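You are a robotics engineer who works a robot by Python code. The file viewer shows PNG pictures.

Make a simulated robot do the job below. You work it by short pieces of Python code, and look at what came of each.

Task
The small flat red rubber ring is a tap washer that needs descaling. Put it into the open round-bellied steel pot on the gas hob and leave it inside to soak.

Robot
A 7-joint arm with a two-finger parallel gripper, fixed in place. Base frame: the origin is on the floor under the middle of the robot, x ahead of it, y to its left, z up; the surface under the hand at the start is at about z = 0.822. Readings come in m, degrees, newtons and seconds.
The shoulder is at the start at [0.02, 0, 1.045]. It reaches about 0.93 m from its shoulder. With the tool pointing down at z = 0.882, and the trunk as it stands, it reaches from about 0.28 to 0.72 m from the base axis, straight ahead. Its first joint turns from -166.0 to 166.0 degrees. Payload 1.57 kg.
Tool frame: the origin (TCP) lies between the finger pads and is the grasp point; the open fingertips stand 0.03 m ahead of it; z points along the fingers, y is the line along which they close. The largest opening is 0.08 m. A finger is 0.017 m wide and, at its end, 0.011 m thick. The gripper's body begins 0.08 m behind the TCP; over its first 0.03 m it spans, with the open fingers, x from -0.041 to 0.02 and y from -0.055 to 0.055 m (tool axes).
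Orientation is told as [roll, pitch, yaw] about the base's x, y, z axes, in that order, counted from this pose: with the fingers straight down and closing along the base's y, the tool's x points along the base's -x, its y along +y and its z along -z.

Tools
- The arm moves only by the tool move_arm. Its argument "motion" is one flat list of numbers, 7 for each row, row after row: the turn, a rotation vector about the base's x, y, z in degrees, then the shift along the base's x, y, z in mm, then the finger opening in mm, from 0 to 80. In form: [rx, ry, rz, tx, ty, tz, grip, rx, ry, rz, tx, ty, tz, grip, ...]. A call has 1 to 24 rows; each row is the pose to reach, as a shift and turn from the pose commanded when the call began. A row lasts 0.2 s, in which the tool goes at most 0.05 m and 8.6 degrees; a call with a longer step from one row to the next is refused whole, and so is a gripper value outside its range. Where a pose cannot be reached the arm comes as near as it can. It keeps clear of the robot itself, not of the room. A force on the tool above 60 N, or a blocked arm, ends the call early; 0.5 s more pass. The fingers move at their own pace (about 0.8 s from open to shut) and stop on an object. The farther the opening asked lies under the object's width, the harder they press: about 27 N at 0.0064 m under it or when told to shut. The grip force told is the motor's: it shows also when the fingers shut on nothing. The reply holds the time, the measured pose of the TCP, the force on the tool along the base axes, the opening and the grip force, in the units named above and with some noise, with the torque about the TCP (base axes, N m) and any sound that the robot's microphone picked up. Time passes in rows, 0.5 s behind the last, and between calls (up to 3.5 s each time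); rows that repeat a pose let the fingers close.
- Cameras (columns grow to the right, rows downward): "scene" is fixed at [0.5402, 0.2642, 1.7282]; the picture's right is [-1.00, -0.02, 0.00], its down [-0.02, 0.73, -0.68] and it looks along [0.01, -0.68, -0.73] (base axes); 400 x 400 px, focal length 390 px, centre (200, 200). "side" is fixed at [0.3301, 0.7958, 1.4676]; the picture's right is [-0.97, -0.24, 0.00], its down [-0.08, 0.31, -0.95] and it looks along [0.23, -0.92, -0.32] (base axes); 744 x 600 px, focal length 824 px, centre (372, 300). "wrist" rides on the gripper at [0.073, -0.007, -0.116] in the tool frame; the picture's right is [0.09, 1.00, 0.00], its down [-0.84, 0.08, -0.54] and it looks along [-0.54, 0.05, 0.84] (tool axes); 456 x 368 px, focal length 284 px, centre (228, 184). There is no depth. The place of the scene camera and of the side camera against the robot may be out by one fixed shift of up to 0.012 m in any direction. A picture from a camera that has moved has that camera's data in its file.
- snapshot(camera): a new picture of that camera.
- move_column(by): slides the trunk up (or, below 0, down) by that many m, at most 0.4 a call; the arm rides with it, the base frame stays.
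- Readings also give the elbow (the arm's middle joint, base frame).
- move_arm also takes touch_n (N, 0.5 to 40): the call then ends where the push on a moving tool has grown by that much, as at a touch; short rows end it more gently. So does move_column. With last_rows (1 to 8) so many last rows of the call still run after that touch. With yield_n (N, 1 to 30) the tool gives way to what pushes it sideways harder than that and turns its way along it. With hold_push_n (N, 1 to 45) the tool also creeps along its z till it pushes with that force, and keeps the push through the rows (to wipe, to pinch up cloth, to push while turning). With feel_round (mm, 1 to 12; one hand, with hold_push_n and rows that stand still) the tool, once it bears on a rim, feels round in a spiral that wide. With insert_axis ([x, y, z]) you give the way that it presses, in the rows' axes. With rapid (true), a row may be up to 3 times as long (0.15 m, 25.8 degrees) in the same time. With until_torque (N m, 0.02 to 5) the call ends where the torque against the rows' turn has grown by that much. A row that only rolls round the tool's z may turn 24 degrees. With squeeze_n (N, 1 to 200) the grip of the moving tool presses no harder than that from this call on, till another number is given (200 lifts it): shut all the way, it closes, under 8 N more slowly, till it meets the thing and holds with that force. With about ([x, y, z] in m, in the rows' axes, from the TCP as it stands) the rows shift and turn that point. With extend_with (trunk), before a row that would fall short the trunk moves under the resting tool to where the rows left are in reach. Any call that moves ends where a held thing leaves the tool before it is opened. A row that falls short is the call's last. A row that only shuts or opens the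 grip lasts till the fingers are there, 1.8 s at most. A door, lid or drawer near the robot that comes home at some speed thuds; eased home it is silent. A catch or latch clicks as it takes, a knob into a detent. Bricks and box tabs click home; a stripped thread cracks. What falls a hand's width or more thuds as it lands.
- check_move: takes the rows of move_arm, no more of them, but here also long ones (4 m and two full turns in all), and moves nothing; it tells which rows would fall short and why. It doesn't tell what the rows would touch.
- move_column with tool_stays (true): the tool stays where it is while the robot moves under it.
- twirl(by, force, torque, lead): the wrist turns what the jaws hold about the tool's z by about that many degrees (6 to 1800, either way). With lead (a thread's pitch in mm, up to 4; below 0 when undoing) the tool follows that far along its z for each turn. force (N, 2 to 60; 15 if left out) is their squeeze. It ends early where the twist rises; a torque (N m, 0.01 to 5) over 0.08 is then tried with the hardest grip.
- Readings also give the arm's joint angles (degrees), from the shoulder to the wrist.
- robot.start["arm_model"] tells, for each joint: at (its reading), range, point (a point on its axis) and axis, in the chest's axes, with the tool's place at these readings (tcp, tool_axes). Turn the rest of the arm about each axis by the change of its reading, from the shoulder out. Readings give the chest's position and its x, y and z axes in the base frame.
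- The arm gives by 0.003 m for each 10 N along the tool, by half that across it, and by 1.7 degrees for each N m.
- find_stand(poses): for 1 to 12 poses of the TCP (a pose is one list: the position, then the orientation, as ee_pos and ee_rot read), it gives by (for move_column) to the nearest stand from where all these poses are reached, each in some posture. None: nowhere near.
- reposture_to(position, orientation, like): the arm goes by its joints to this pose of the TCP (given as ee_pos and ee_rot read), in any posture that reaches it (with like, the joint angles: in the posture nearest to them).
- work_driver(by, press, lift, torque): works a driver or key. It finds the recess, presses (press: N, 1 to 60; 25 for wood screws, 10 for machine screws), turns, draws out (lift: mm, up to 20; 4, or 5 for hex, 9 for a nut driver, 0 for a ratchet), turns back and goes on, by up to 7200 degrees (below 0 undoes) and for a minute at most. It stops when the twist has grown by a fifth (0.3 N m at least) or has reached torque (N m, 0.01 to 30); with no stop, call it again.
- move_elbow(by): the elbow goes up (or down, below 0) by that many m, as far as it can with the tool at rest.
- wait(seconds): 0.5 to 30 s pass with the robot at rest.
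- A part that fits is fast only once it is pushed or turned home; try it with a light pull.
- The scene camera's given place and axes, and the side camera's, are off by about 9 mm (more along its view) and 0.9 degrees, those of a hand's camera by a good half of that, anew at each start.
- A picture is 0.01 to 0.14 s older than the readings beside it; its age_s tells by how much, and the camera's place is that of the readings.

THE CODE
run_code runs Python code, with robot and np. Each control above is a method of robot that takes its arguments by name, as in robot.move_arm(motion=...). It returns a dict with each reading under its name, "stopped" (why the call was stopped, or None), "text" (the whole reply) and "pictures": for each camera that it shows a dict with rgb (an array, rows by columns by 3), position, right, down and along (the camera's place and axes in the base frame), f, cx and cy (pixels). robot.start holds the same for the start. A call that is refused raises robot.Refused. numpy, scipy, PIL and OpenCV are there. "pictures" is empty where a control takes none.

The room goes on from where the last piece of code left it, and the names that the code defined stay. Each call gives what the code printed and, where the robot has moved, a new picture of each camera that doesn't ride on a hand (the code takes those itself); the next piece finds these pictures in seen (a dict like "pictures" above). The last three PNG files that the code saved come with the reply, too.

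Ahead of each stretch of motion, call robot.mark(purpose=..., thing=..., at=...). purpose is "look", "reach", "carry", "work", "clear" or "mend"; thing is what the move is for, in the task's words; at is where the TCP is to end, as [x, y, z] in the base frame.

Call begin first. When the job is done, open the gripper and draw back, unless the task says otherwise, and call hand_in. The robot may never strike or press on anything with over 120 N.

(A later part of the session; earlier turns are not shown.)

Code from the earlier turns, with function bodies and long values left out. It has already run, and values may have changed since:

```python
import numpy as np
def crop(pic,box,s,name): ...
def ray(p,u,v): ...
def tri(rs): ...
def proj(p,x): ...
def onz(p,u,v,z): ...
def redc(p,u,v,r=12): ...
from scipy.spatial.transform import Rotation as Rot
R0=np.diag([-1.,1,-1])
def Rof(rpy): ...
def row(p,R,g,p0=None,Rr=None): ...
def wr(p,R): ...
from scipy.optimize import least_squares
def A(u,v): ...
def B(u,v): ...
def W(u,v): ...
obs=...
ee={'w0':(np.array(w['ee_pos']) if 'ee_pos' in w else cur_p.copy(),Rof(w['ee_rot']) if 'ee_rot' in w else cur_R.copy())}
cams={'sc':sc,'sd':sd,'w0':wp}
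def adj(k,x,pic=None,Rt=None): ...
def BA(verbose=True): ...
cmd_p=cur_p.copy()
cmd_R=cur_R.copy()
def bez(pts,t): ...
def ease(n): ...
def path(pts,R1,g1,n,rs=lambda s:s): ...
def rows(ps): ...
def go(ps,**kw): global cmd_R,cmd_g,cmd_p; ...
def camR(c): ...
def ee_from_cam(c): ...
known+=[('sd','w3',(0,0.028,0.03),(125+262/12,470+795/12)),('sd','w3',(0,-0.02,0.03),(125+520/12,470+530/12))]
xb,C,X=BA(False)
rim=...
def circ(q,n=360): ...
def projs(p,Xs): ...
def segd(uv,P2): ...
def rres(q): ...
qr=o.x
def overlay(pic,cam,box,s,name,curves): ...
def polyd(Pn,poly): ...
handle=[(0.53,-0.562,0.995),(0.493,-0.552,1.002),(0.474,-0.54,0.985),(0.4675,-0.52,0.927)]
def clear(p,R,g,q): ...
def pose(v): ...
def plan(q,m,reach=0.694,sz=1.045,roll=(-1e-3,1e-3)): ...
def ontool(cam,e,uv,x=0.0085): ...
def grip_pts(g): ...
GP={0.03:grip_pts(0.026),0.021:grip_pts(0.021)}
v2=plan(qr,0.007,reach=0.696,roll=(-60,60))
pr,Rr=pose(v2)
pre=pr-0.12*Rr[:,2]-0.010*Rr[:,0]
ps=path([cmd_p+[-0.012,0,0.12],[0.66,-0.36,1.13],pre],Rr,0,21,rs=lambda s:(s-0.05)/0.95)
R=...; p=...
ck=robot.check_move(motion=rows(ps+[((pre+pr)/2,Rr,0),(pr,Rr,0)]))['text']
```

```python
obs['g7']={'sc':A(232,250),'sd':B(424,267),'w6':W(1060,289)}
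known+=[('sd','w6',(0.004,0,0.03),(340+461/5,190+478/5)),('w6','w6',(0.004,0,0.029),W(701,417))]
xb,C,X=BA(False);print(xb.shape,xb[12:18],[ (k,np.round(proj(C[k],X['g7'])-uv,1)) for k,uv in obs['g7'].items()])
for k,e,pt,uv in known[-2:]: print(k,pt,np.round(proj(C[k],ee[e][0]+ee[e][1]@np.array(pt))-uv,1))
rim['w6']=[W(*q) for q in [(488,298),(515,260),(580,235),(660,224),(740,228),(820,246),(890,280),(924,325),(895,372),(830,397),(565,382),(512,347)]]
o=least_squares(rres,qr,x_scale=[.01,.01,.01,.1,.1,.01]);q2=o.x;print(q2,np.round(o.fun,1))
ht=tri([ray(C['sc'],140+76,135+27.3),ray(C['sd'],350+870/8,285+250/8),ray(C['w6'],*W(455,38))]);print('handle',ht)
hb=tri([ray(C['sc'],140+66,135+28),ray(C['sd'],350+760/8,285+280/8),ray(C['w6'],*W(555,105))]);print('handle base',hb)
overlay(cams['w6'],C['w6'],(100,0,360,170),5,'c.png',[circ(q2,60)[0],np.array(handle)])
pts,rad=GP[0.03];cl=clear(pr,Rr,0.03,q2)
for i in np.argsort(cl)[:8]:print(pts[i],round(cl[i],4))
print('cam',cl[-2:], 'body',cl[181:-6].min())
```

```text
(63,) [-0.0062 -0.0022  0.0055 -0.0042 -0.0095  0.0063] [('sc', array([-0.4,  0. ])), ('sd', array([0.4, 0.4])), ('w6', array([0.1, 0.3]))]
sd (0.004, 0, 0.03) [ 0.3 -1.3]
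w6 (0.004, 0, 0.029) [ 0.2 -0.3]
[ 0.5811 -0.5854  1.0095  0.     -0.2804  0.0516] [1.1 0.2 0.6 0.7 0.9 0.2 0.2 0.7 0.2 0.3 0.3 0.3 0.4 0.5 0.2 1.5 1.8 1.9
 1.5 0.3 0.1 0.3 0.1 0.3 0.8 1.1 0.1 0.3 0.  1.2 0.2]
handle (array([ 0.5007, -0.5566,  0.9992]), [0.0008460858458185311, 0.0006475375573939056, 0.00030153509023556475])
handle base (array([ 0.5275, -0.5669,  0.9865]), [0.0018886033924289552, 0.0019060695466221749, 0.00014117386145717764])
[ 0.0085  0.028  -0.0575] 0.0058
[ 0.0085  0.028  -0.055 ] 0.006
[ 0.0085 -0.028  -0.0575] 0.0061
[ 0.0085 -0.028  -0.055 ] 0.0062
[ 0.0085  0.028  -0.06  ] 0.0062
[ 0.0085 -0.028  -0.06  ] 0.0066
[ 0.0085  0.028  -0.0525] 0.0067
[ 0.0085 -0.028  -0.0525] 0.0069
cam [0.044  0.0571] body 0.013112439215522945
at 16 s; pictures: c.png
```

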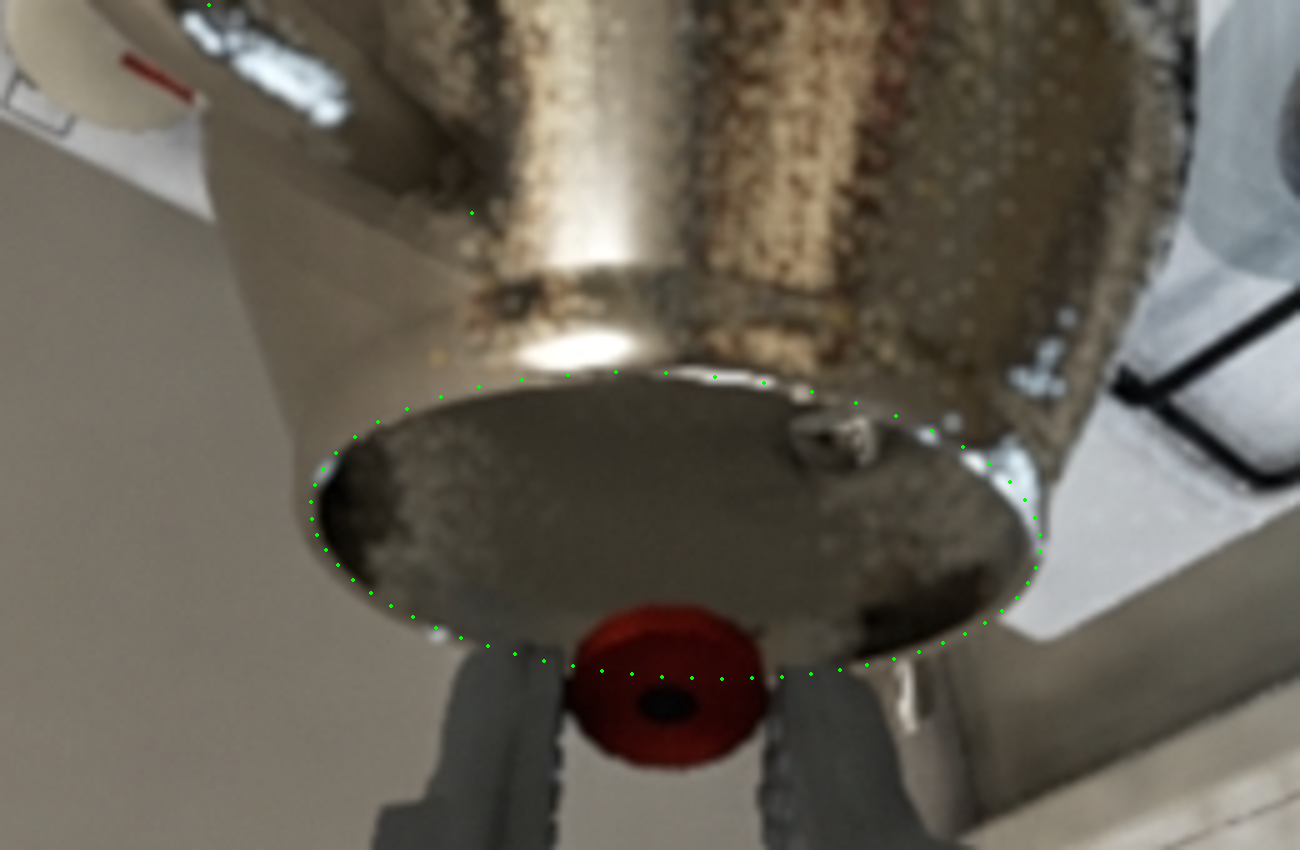

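```python
v5=plan(q2,0.009,reach=0.695,roll=(12,20))
pr,Rr=pose(v5)
ps=path([pr-0.06*Rr[:,2]-0.006*Rr[:,0],pr],Rr,0,8)
cl=[round(clear(p,R,0.021,q2).min(),4) for p,R,g in ps];print(cl,[round(wr(p,R)[1],3) for p,R,g in ps])
ck=robot.check_move(motion=rows(ps))['text'];print(ck)
if 'every row is in reach' in ck and min(cl)>0.0088:
    robot.mark(purpose='carry',thing='red rubber tap washer',at=[float(v) for v in pr])
    r=go(ps,touch_n=2.5)
    cams['w7']=robot.snapshot(camera='wrist')['pictures']['wrist'];ee['w7']=ee_from_cam(cams['w7']);print(ee['w7'][0],cmd_p)
    print('clear when opened',clear(*ee['w7'],0.03,q2).min())
    overlay(cams['w7'],adj('w7',xb),(0,0,456,368),3,'c.png',[circ(q2,60)[0]])
    s6=robot.snapshot(camera='side')['pictures']['side'];crop(s6,(340,190,540,390),5,'a.png')
    c6=robot.snapshot(camera='scene')['pictures']['scene'];crop(c6,(140,100,260,220),8,'b.png')
```

```text
0.009 1.045 [ 589.9 -590.4  985.8   37.4  -40.9   16. ] (array([ 0.6021, -0.5995,  0.9596]), np.float64(0.009038048994462044), np.float64(0.6949631228078884))
[np.float64(0.0207), np.float64(0.0161), np.float64(0.0171), np.float64(0.0163), np.float64(0.0133), np.float64(0.012), np.float64(0.0108), np.float64(0.0101)] [np.float64(0.662), np.float64(0.665), np.float64(0.671), np.float64(0.676), np.float64(0.682), np.float64(0.688), np.float64(0.693), np.float64(0.695)]
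every row is in reach
time_s: 21.4
ee_pos: [0.5883, -0.5922, 0.9829]
ee_rot: [12.3, -35.8, -60.9]
wrist_force: [0.2, -1.2, -0.1]
moment: [-0.03, -0.03, 0.0]
finger_gap: 0.021
grasp_force: 8.3
joint angles: [44.2, 66.1, -11.9, 29.8, 18.8, 47.8, 3.5]
elbow: [0.2588, -0.2449, 1.159]
joints allow a turn about the tool's z of: [170.0, -180.0]
trunk travel left (down, up): [-0.225, 0.255]
chest position: [-0.0005, -0.0004, 1.0458]
chest axes: [[1.0, 0.0, 0.0], [0.0, 1.0, 0.0], [0.0, 0.0, 1.0]]
[ 0.5898 -0.5899  0.9835] [ 0.5899 -0.5904  0.9858]
clear when opened 0.007316335238990513
at 21 s; pictures: scene, side, c.png, a.png, b.png
```

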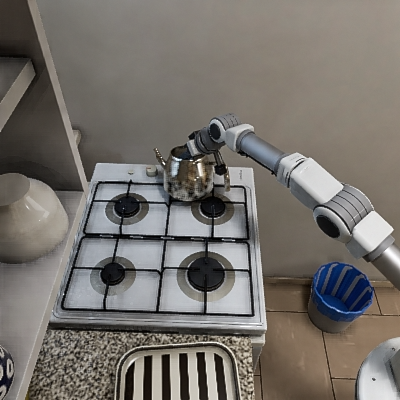

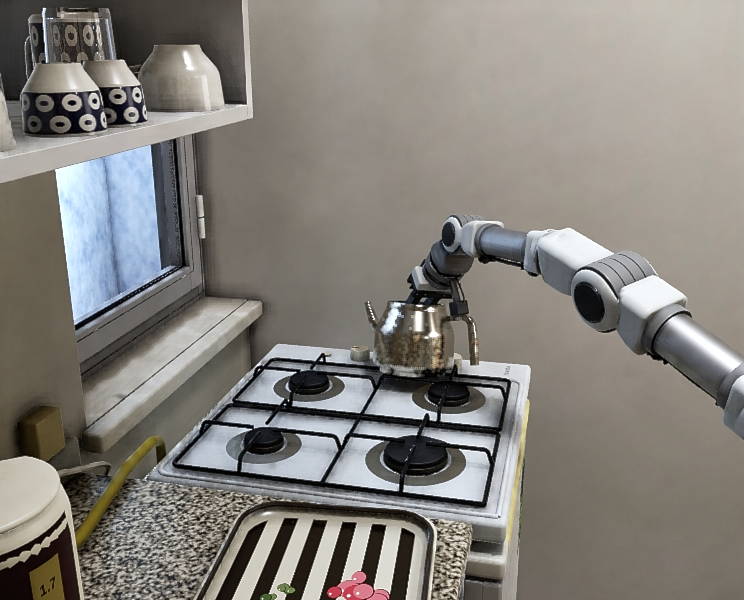

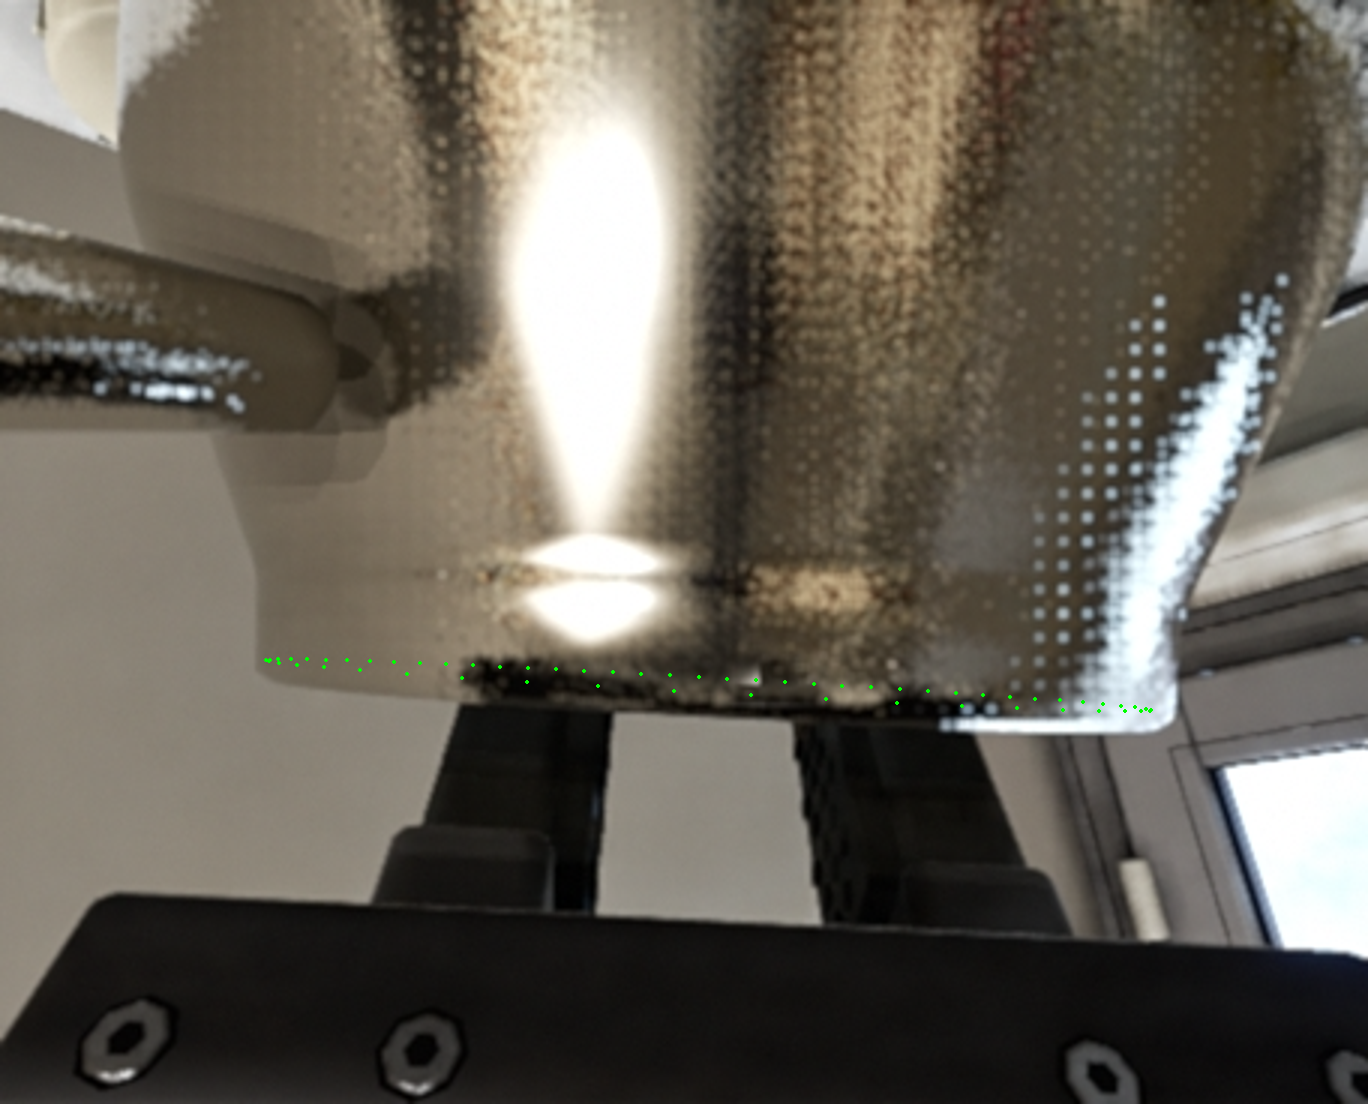

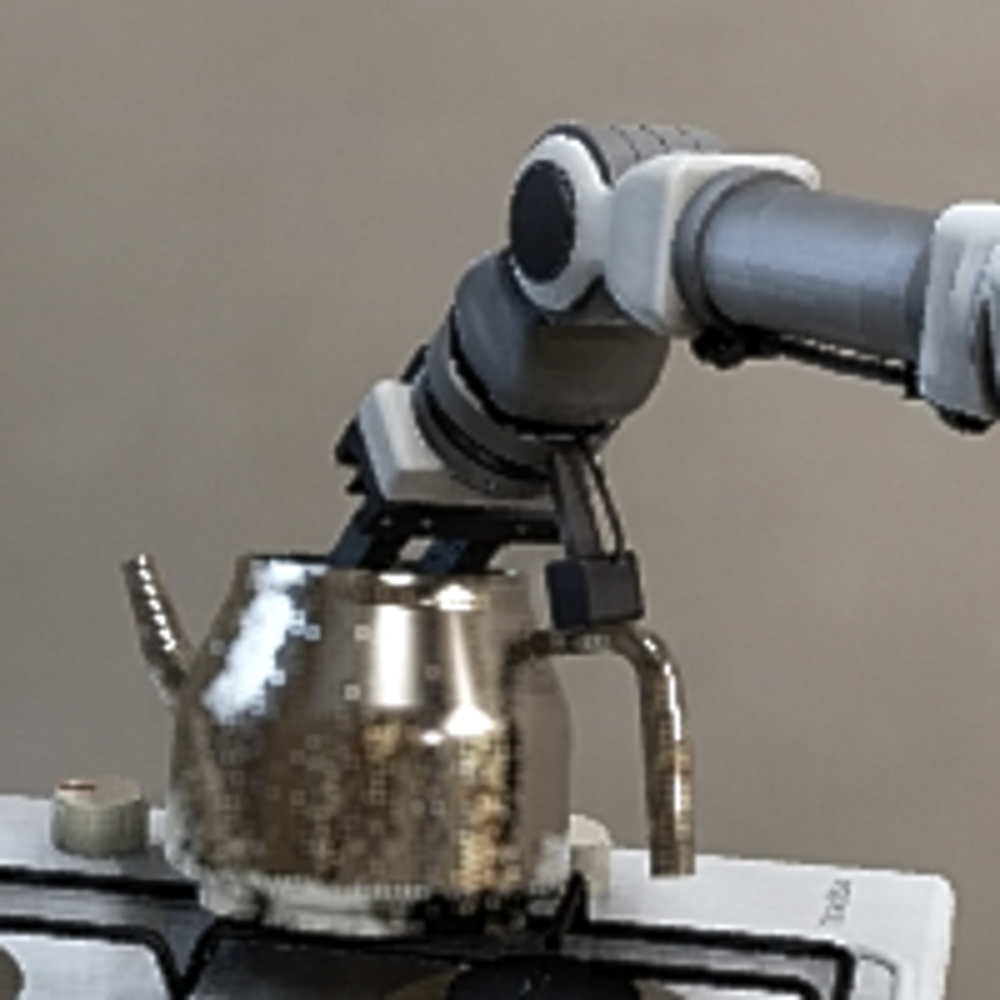

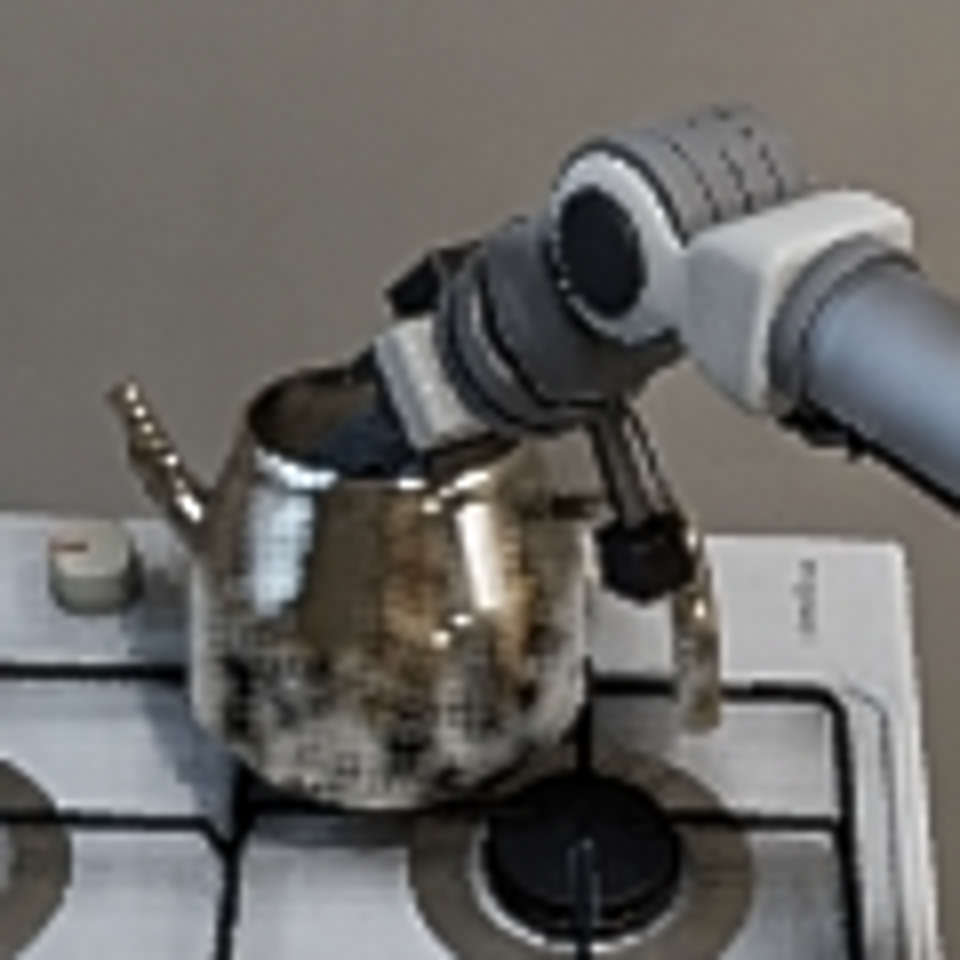

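```python
robot.mark(purpose='clear',thing='red rubber tap washer',at=[float(v) for v in cmd_p])
r=go([(cmd_p.copy(),cmd_R.copy(),27)])
```

```text
time_s: 22.0
ee_pos: [0.5884, -0.5922, 0.9828]
ee_rot: [11.6, -35.5, -60.6]
wrist_force: [0.5, -1.0, -0.5]
mean force: [-0.15, 0.11, -0.03]
moment: [-0.01, -0.01, -0.01]
finger_gap: 0.0271
grasp_force: 0.0
joint angles: [44.1, 66.7, -12.3, 28.4, 18.5, 48.8, 3.9]
elbow: [0.2613, -0.2455, 1.1563]
joints allow a turn about the tool's z of: [170.0, -180.0]
trunk travel left (down, up): [-0.225, 0.255]
chest position: [-0.0005, -0.0004, 1.0458]
chest axes: [[1.0, 0.0, 0.0], [0.0, 1.0, 0.0], [0.0, 0.0, 1.0]]
at 22 s; pictures: scene, side
```

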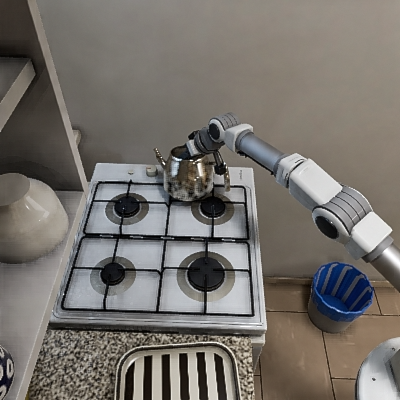

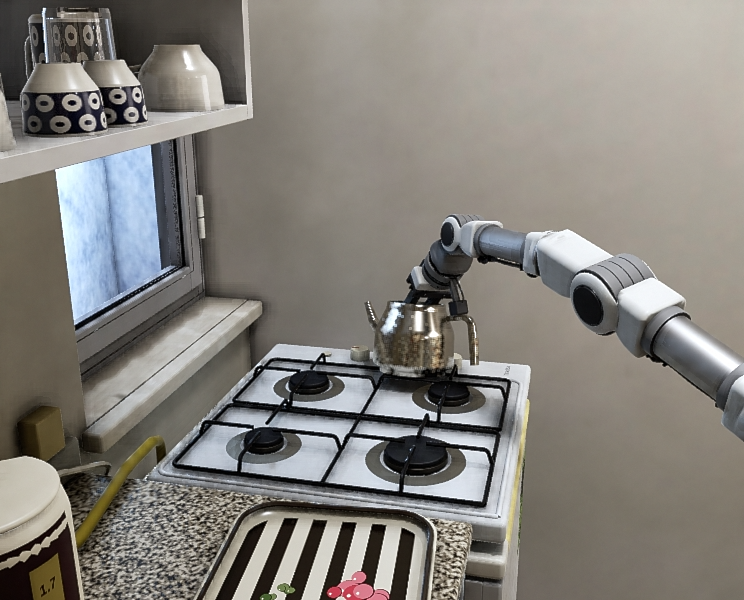

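```python
az=np.arctan2(q2[1],q2[0]-0.02);er=np.array([np.cos(az),np.sin(az),0])
Rf=pose([0,0,0,31,np.degrees(az)+2,12])[1]
wf=np.array([0.02,0,1.045])+0.688*(np.cos(np.radians(29))*er+[0,0,np.sin(np.radians(29))])
pf=wf+0.225*Rf[:,2]
ps=path([cmd_p-0.07*cmd_R[:,2]-0.007*cmd_R[:,0],cmd_p-0.14*cmd_R[:,2]-0.012*cmd_R[:,0],pf],Rf,27,12,rs=lambda s:(s-0.35)/0.65)
out=[];g=27
for p,R,_ in ps:
    if (p+0.03*R[:,2])[2]>1.055: g=min(80,g+14)
    out.append((p,R,g));print(p,round(clear(p,R,0.03,q2).min(),4),round(wr(p,R)[1],3),g)
ck=robot.check_move(motion=rows(out))['text'];print(ck)
if 'every row is in reach' in ck and min(clear(p,R,0.03,q2).min() for p,R,_ in out)>0.0085:
    robot.mark(purpose='clear',thing='red rubber tap washer',at=[float(v) for v in pf])
    r=go(out)
    c8=robot.snapshot(camera='wrist')['pictures']['wrist'];crop(c8,(0,0,456,368),3,'c.png')
    s6=robot.snapshot(camera='side')['pictures']['side'];crop(s6,(300,130,560,420),4,'a.png')
    c6=robot.snapshot(camera='scene')['pictures']['scene'];crop(c6,(120,70,280,240),6,'b.png')
```

```text
[ 0.5868 -0.588   0.9922] 0.0097 0.692 27
[ 0.5805 -0.583   1.0049] 0.0109 0.687 27
[ 0.5712 -0.5756  1.0241] 0.0127 0.68 27
[ 0.5622 -0.568   1.0434] 0.0166 0.673 27
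[ 0.5537 -0.5604  1.0629] 0.0188 0.669 27
[ 0.5458 -0.5528  1.0827] 0.0258 0.669 41
[ 0.5387 -0.5452  1.1027] 0.0421 0.669 55
[ 0.5324 -0.5376  1.1231] 0.062 0.672 69
[ 0.5271 -0.53    1.1437] 0.0832 0.676 80
[ 0.5228 -0.5226  1.1646] 0.1049 0.681 80
[ 0.5204 -0.5177  1.1786] 0.1195 0.686 80
[ 0.5194 -0.5152  1.1857] 0.1268 0.688 80
every row is in reach
time_s: 29.3
ee_pos: [0.52, -0.5172, 1.1837]
ee_rot: [6.8, -30.2, -58.1]
wrist_force: [0.5, 0.0, -0.4]
moment: [-0.01, 0.02, -0.02]
finger_gap: 0.0801
grasp_force: 0.1
joint angles: [41.4, 44.8, -15.0, 34.5, 13.8, 70.7, 5.9]
elbow: [0.2215, -0.1905, 1.2774]
joints allow a turn about the tool's z of: [170.0, -190.0]
trunk travel left (down, up): [-0.225, 0.255]
chest position: [-0.0004, -0.0005, 1.0458]
chest axes: [[1.0, 0.0, -0.0002], [0.0, 1.0, 0.0001], [0.0002, -0.0001, 1.0]]
at 32 s; pictures: scene, side, c.png, a.png, b.png
```

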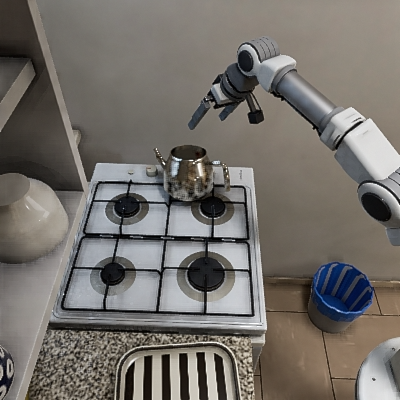

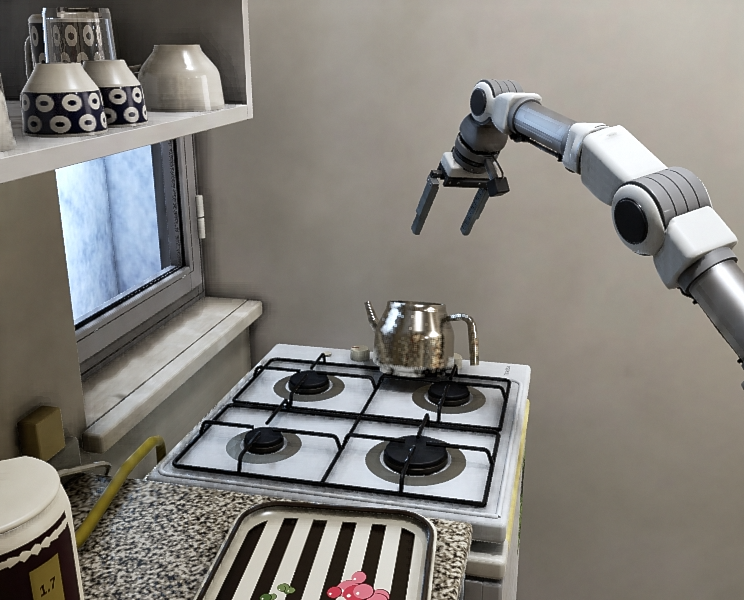

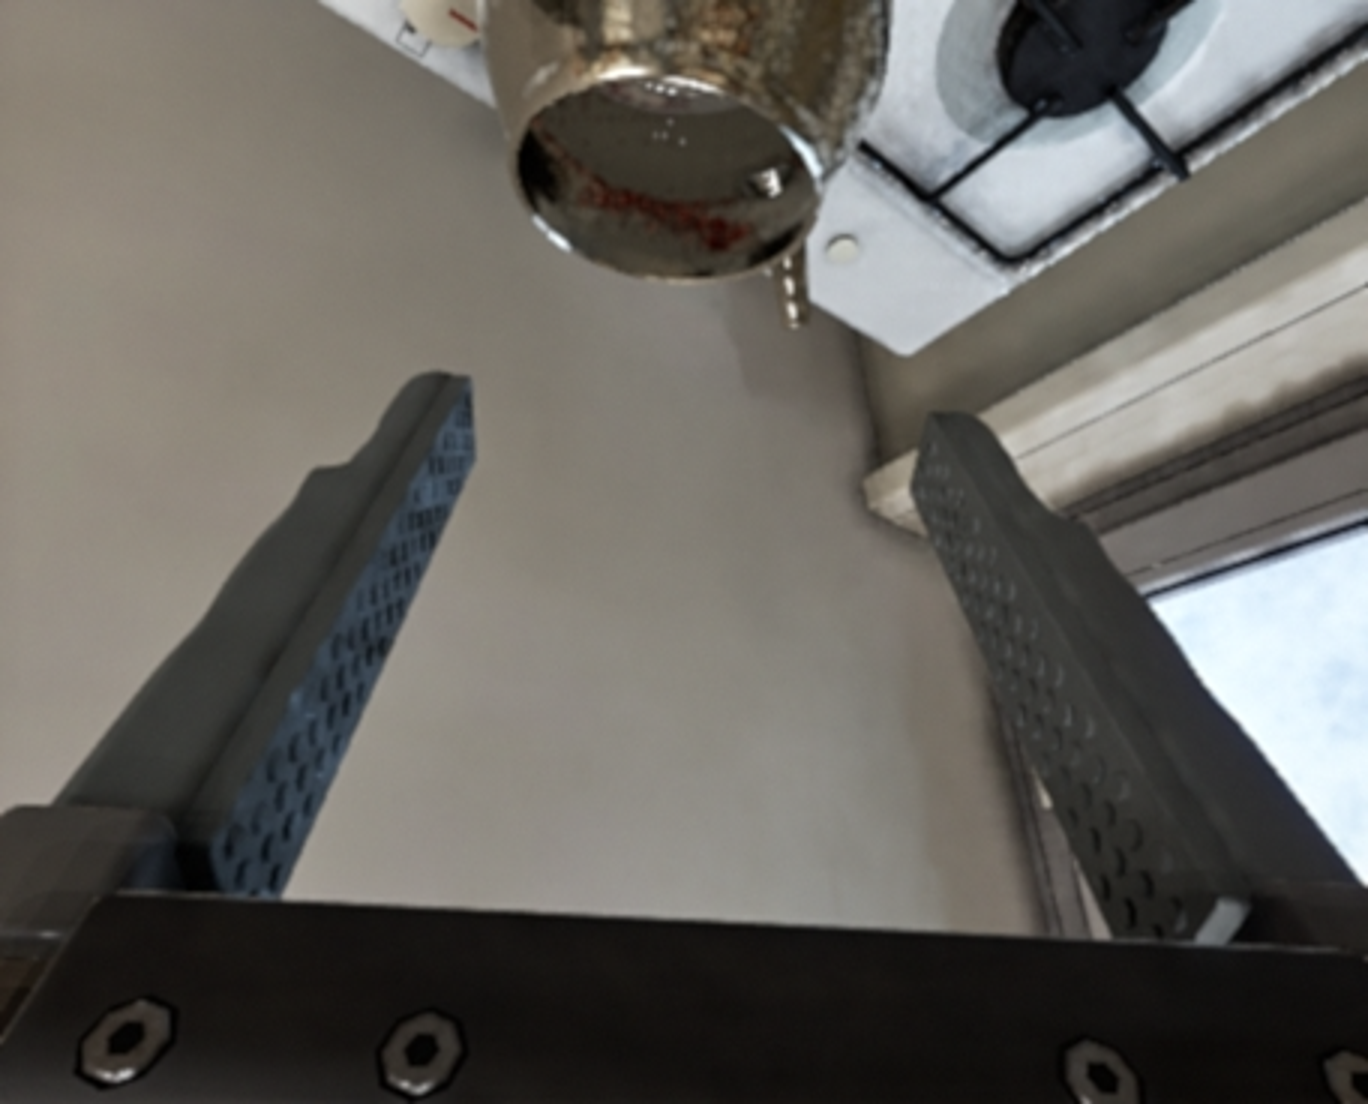

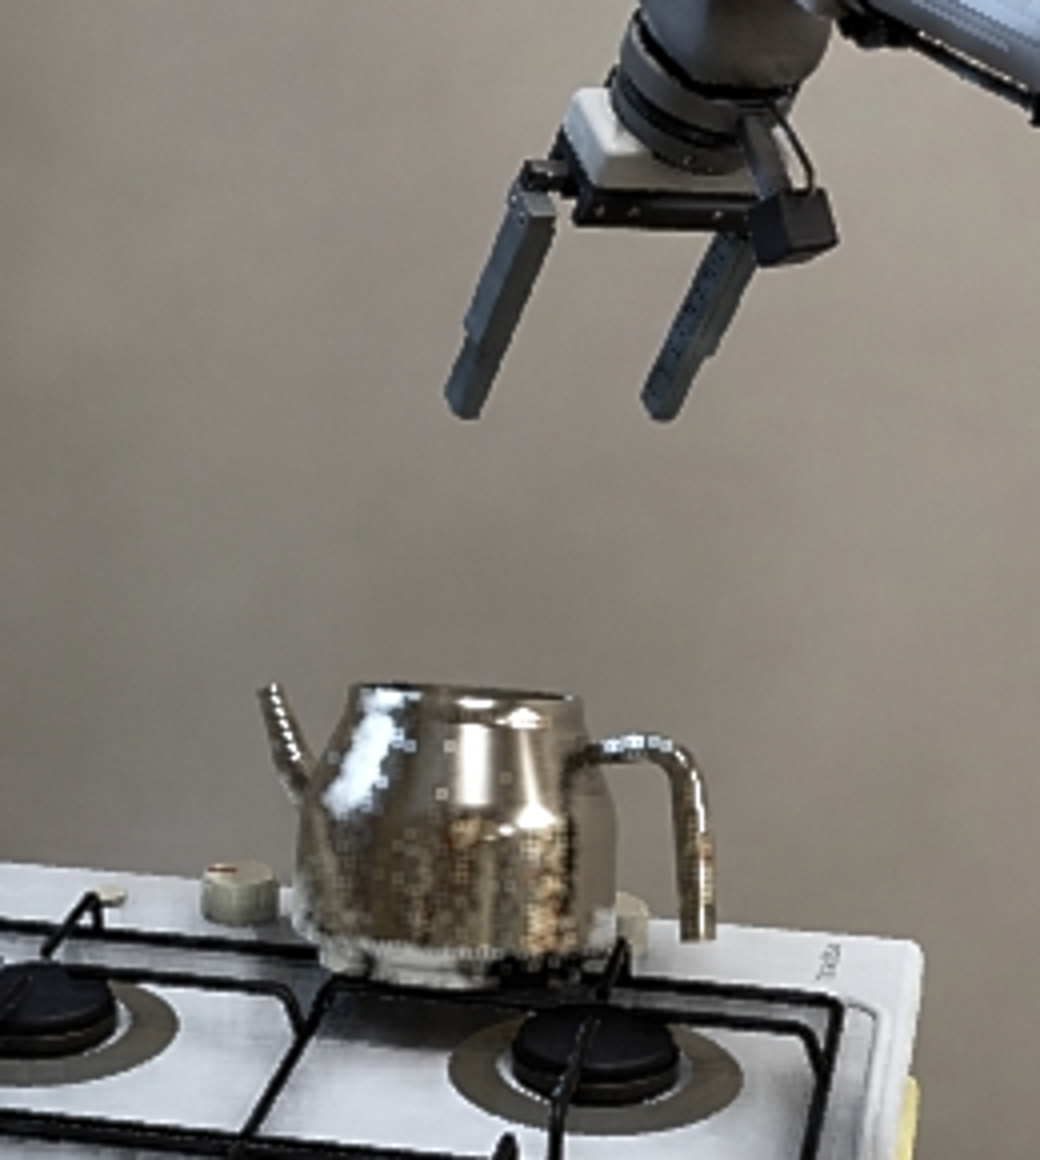

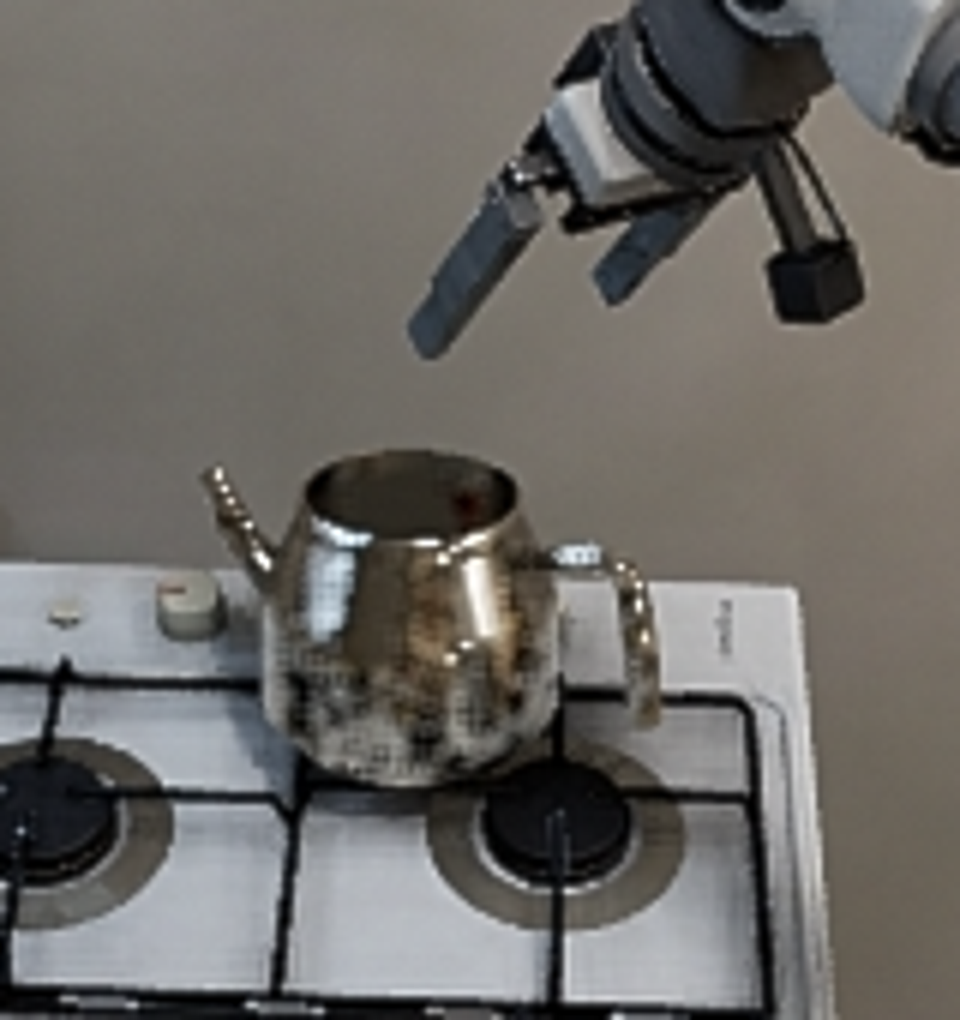

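Request:
hand_in()

```text
Handed in.
```

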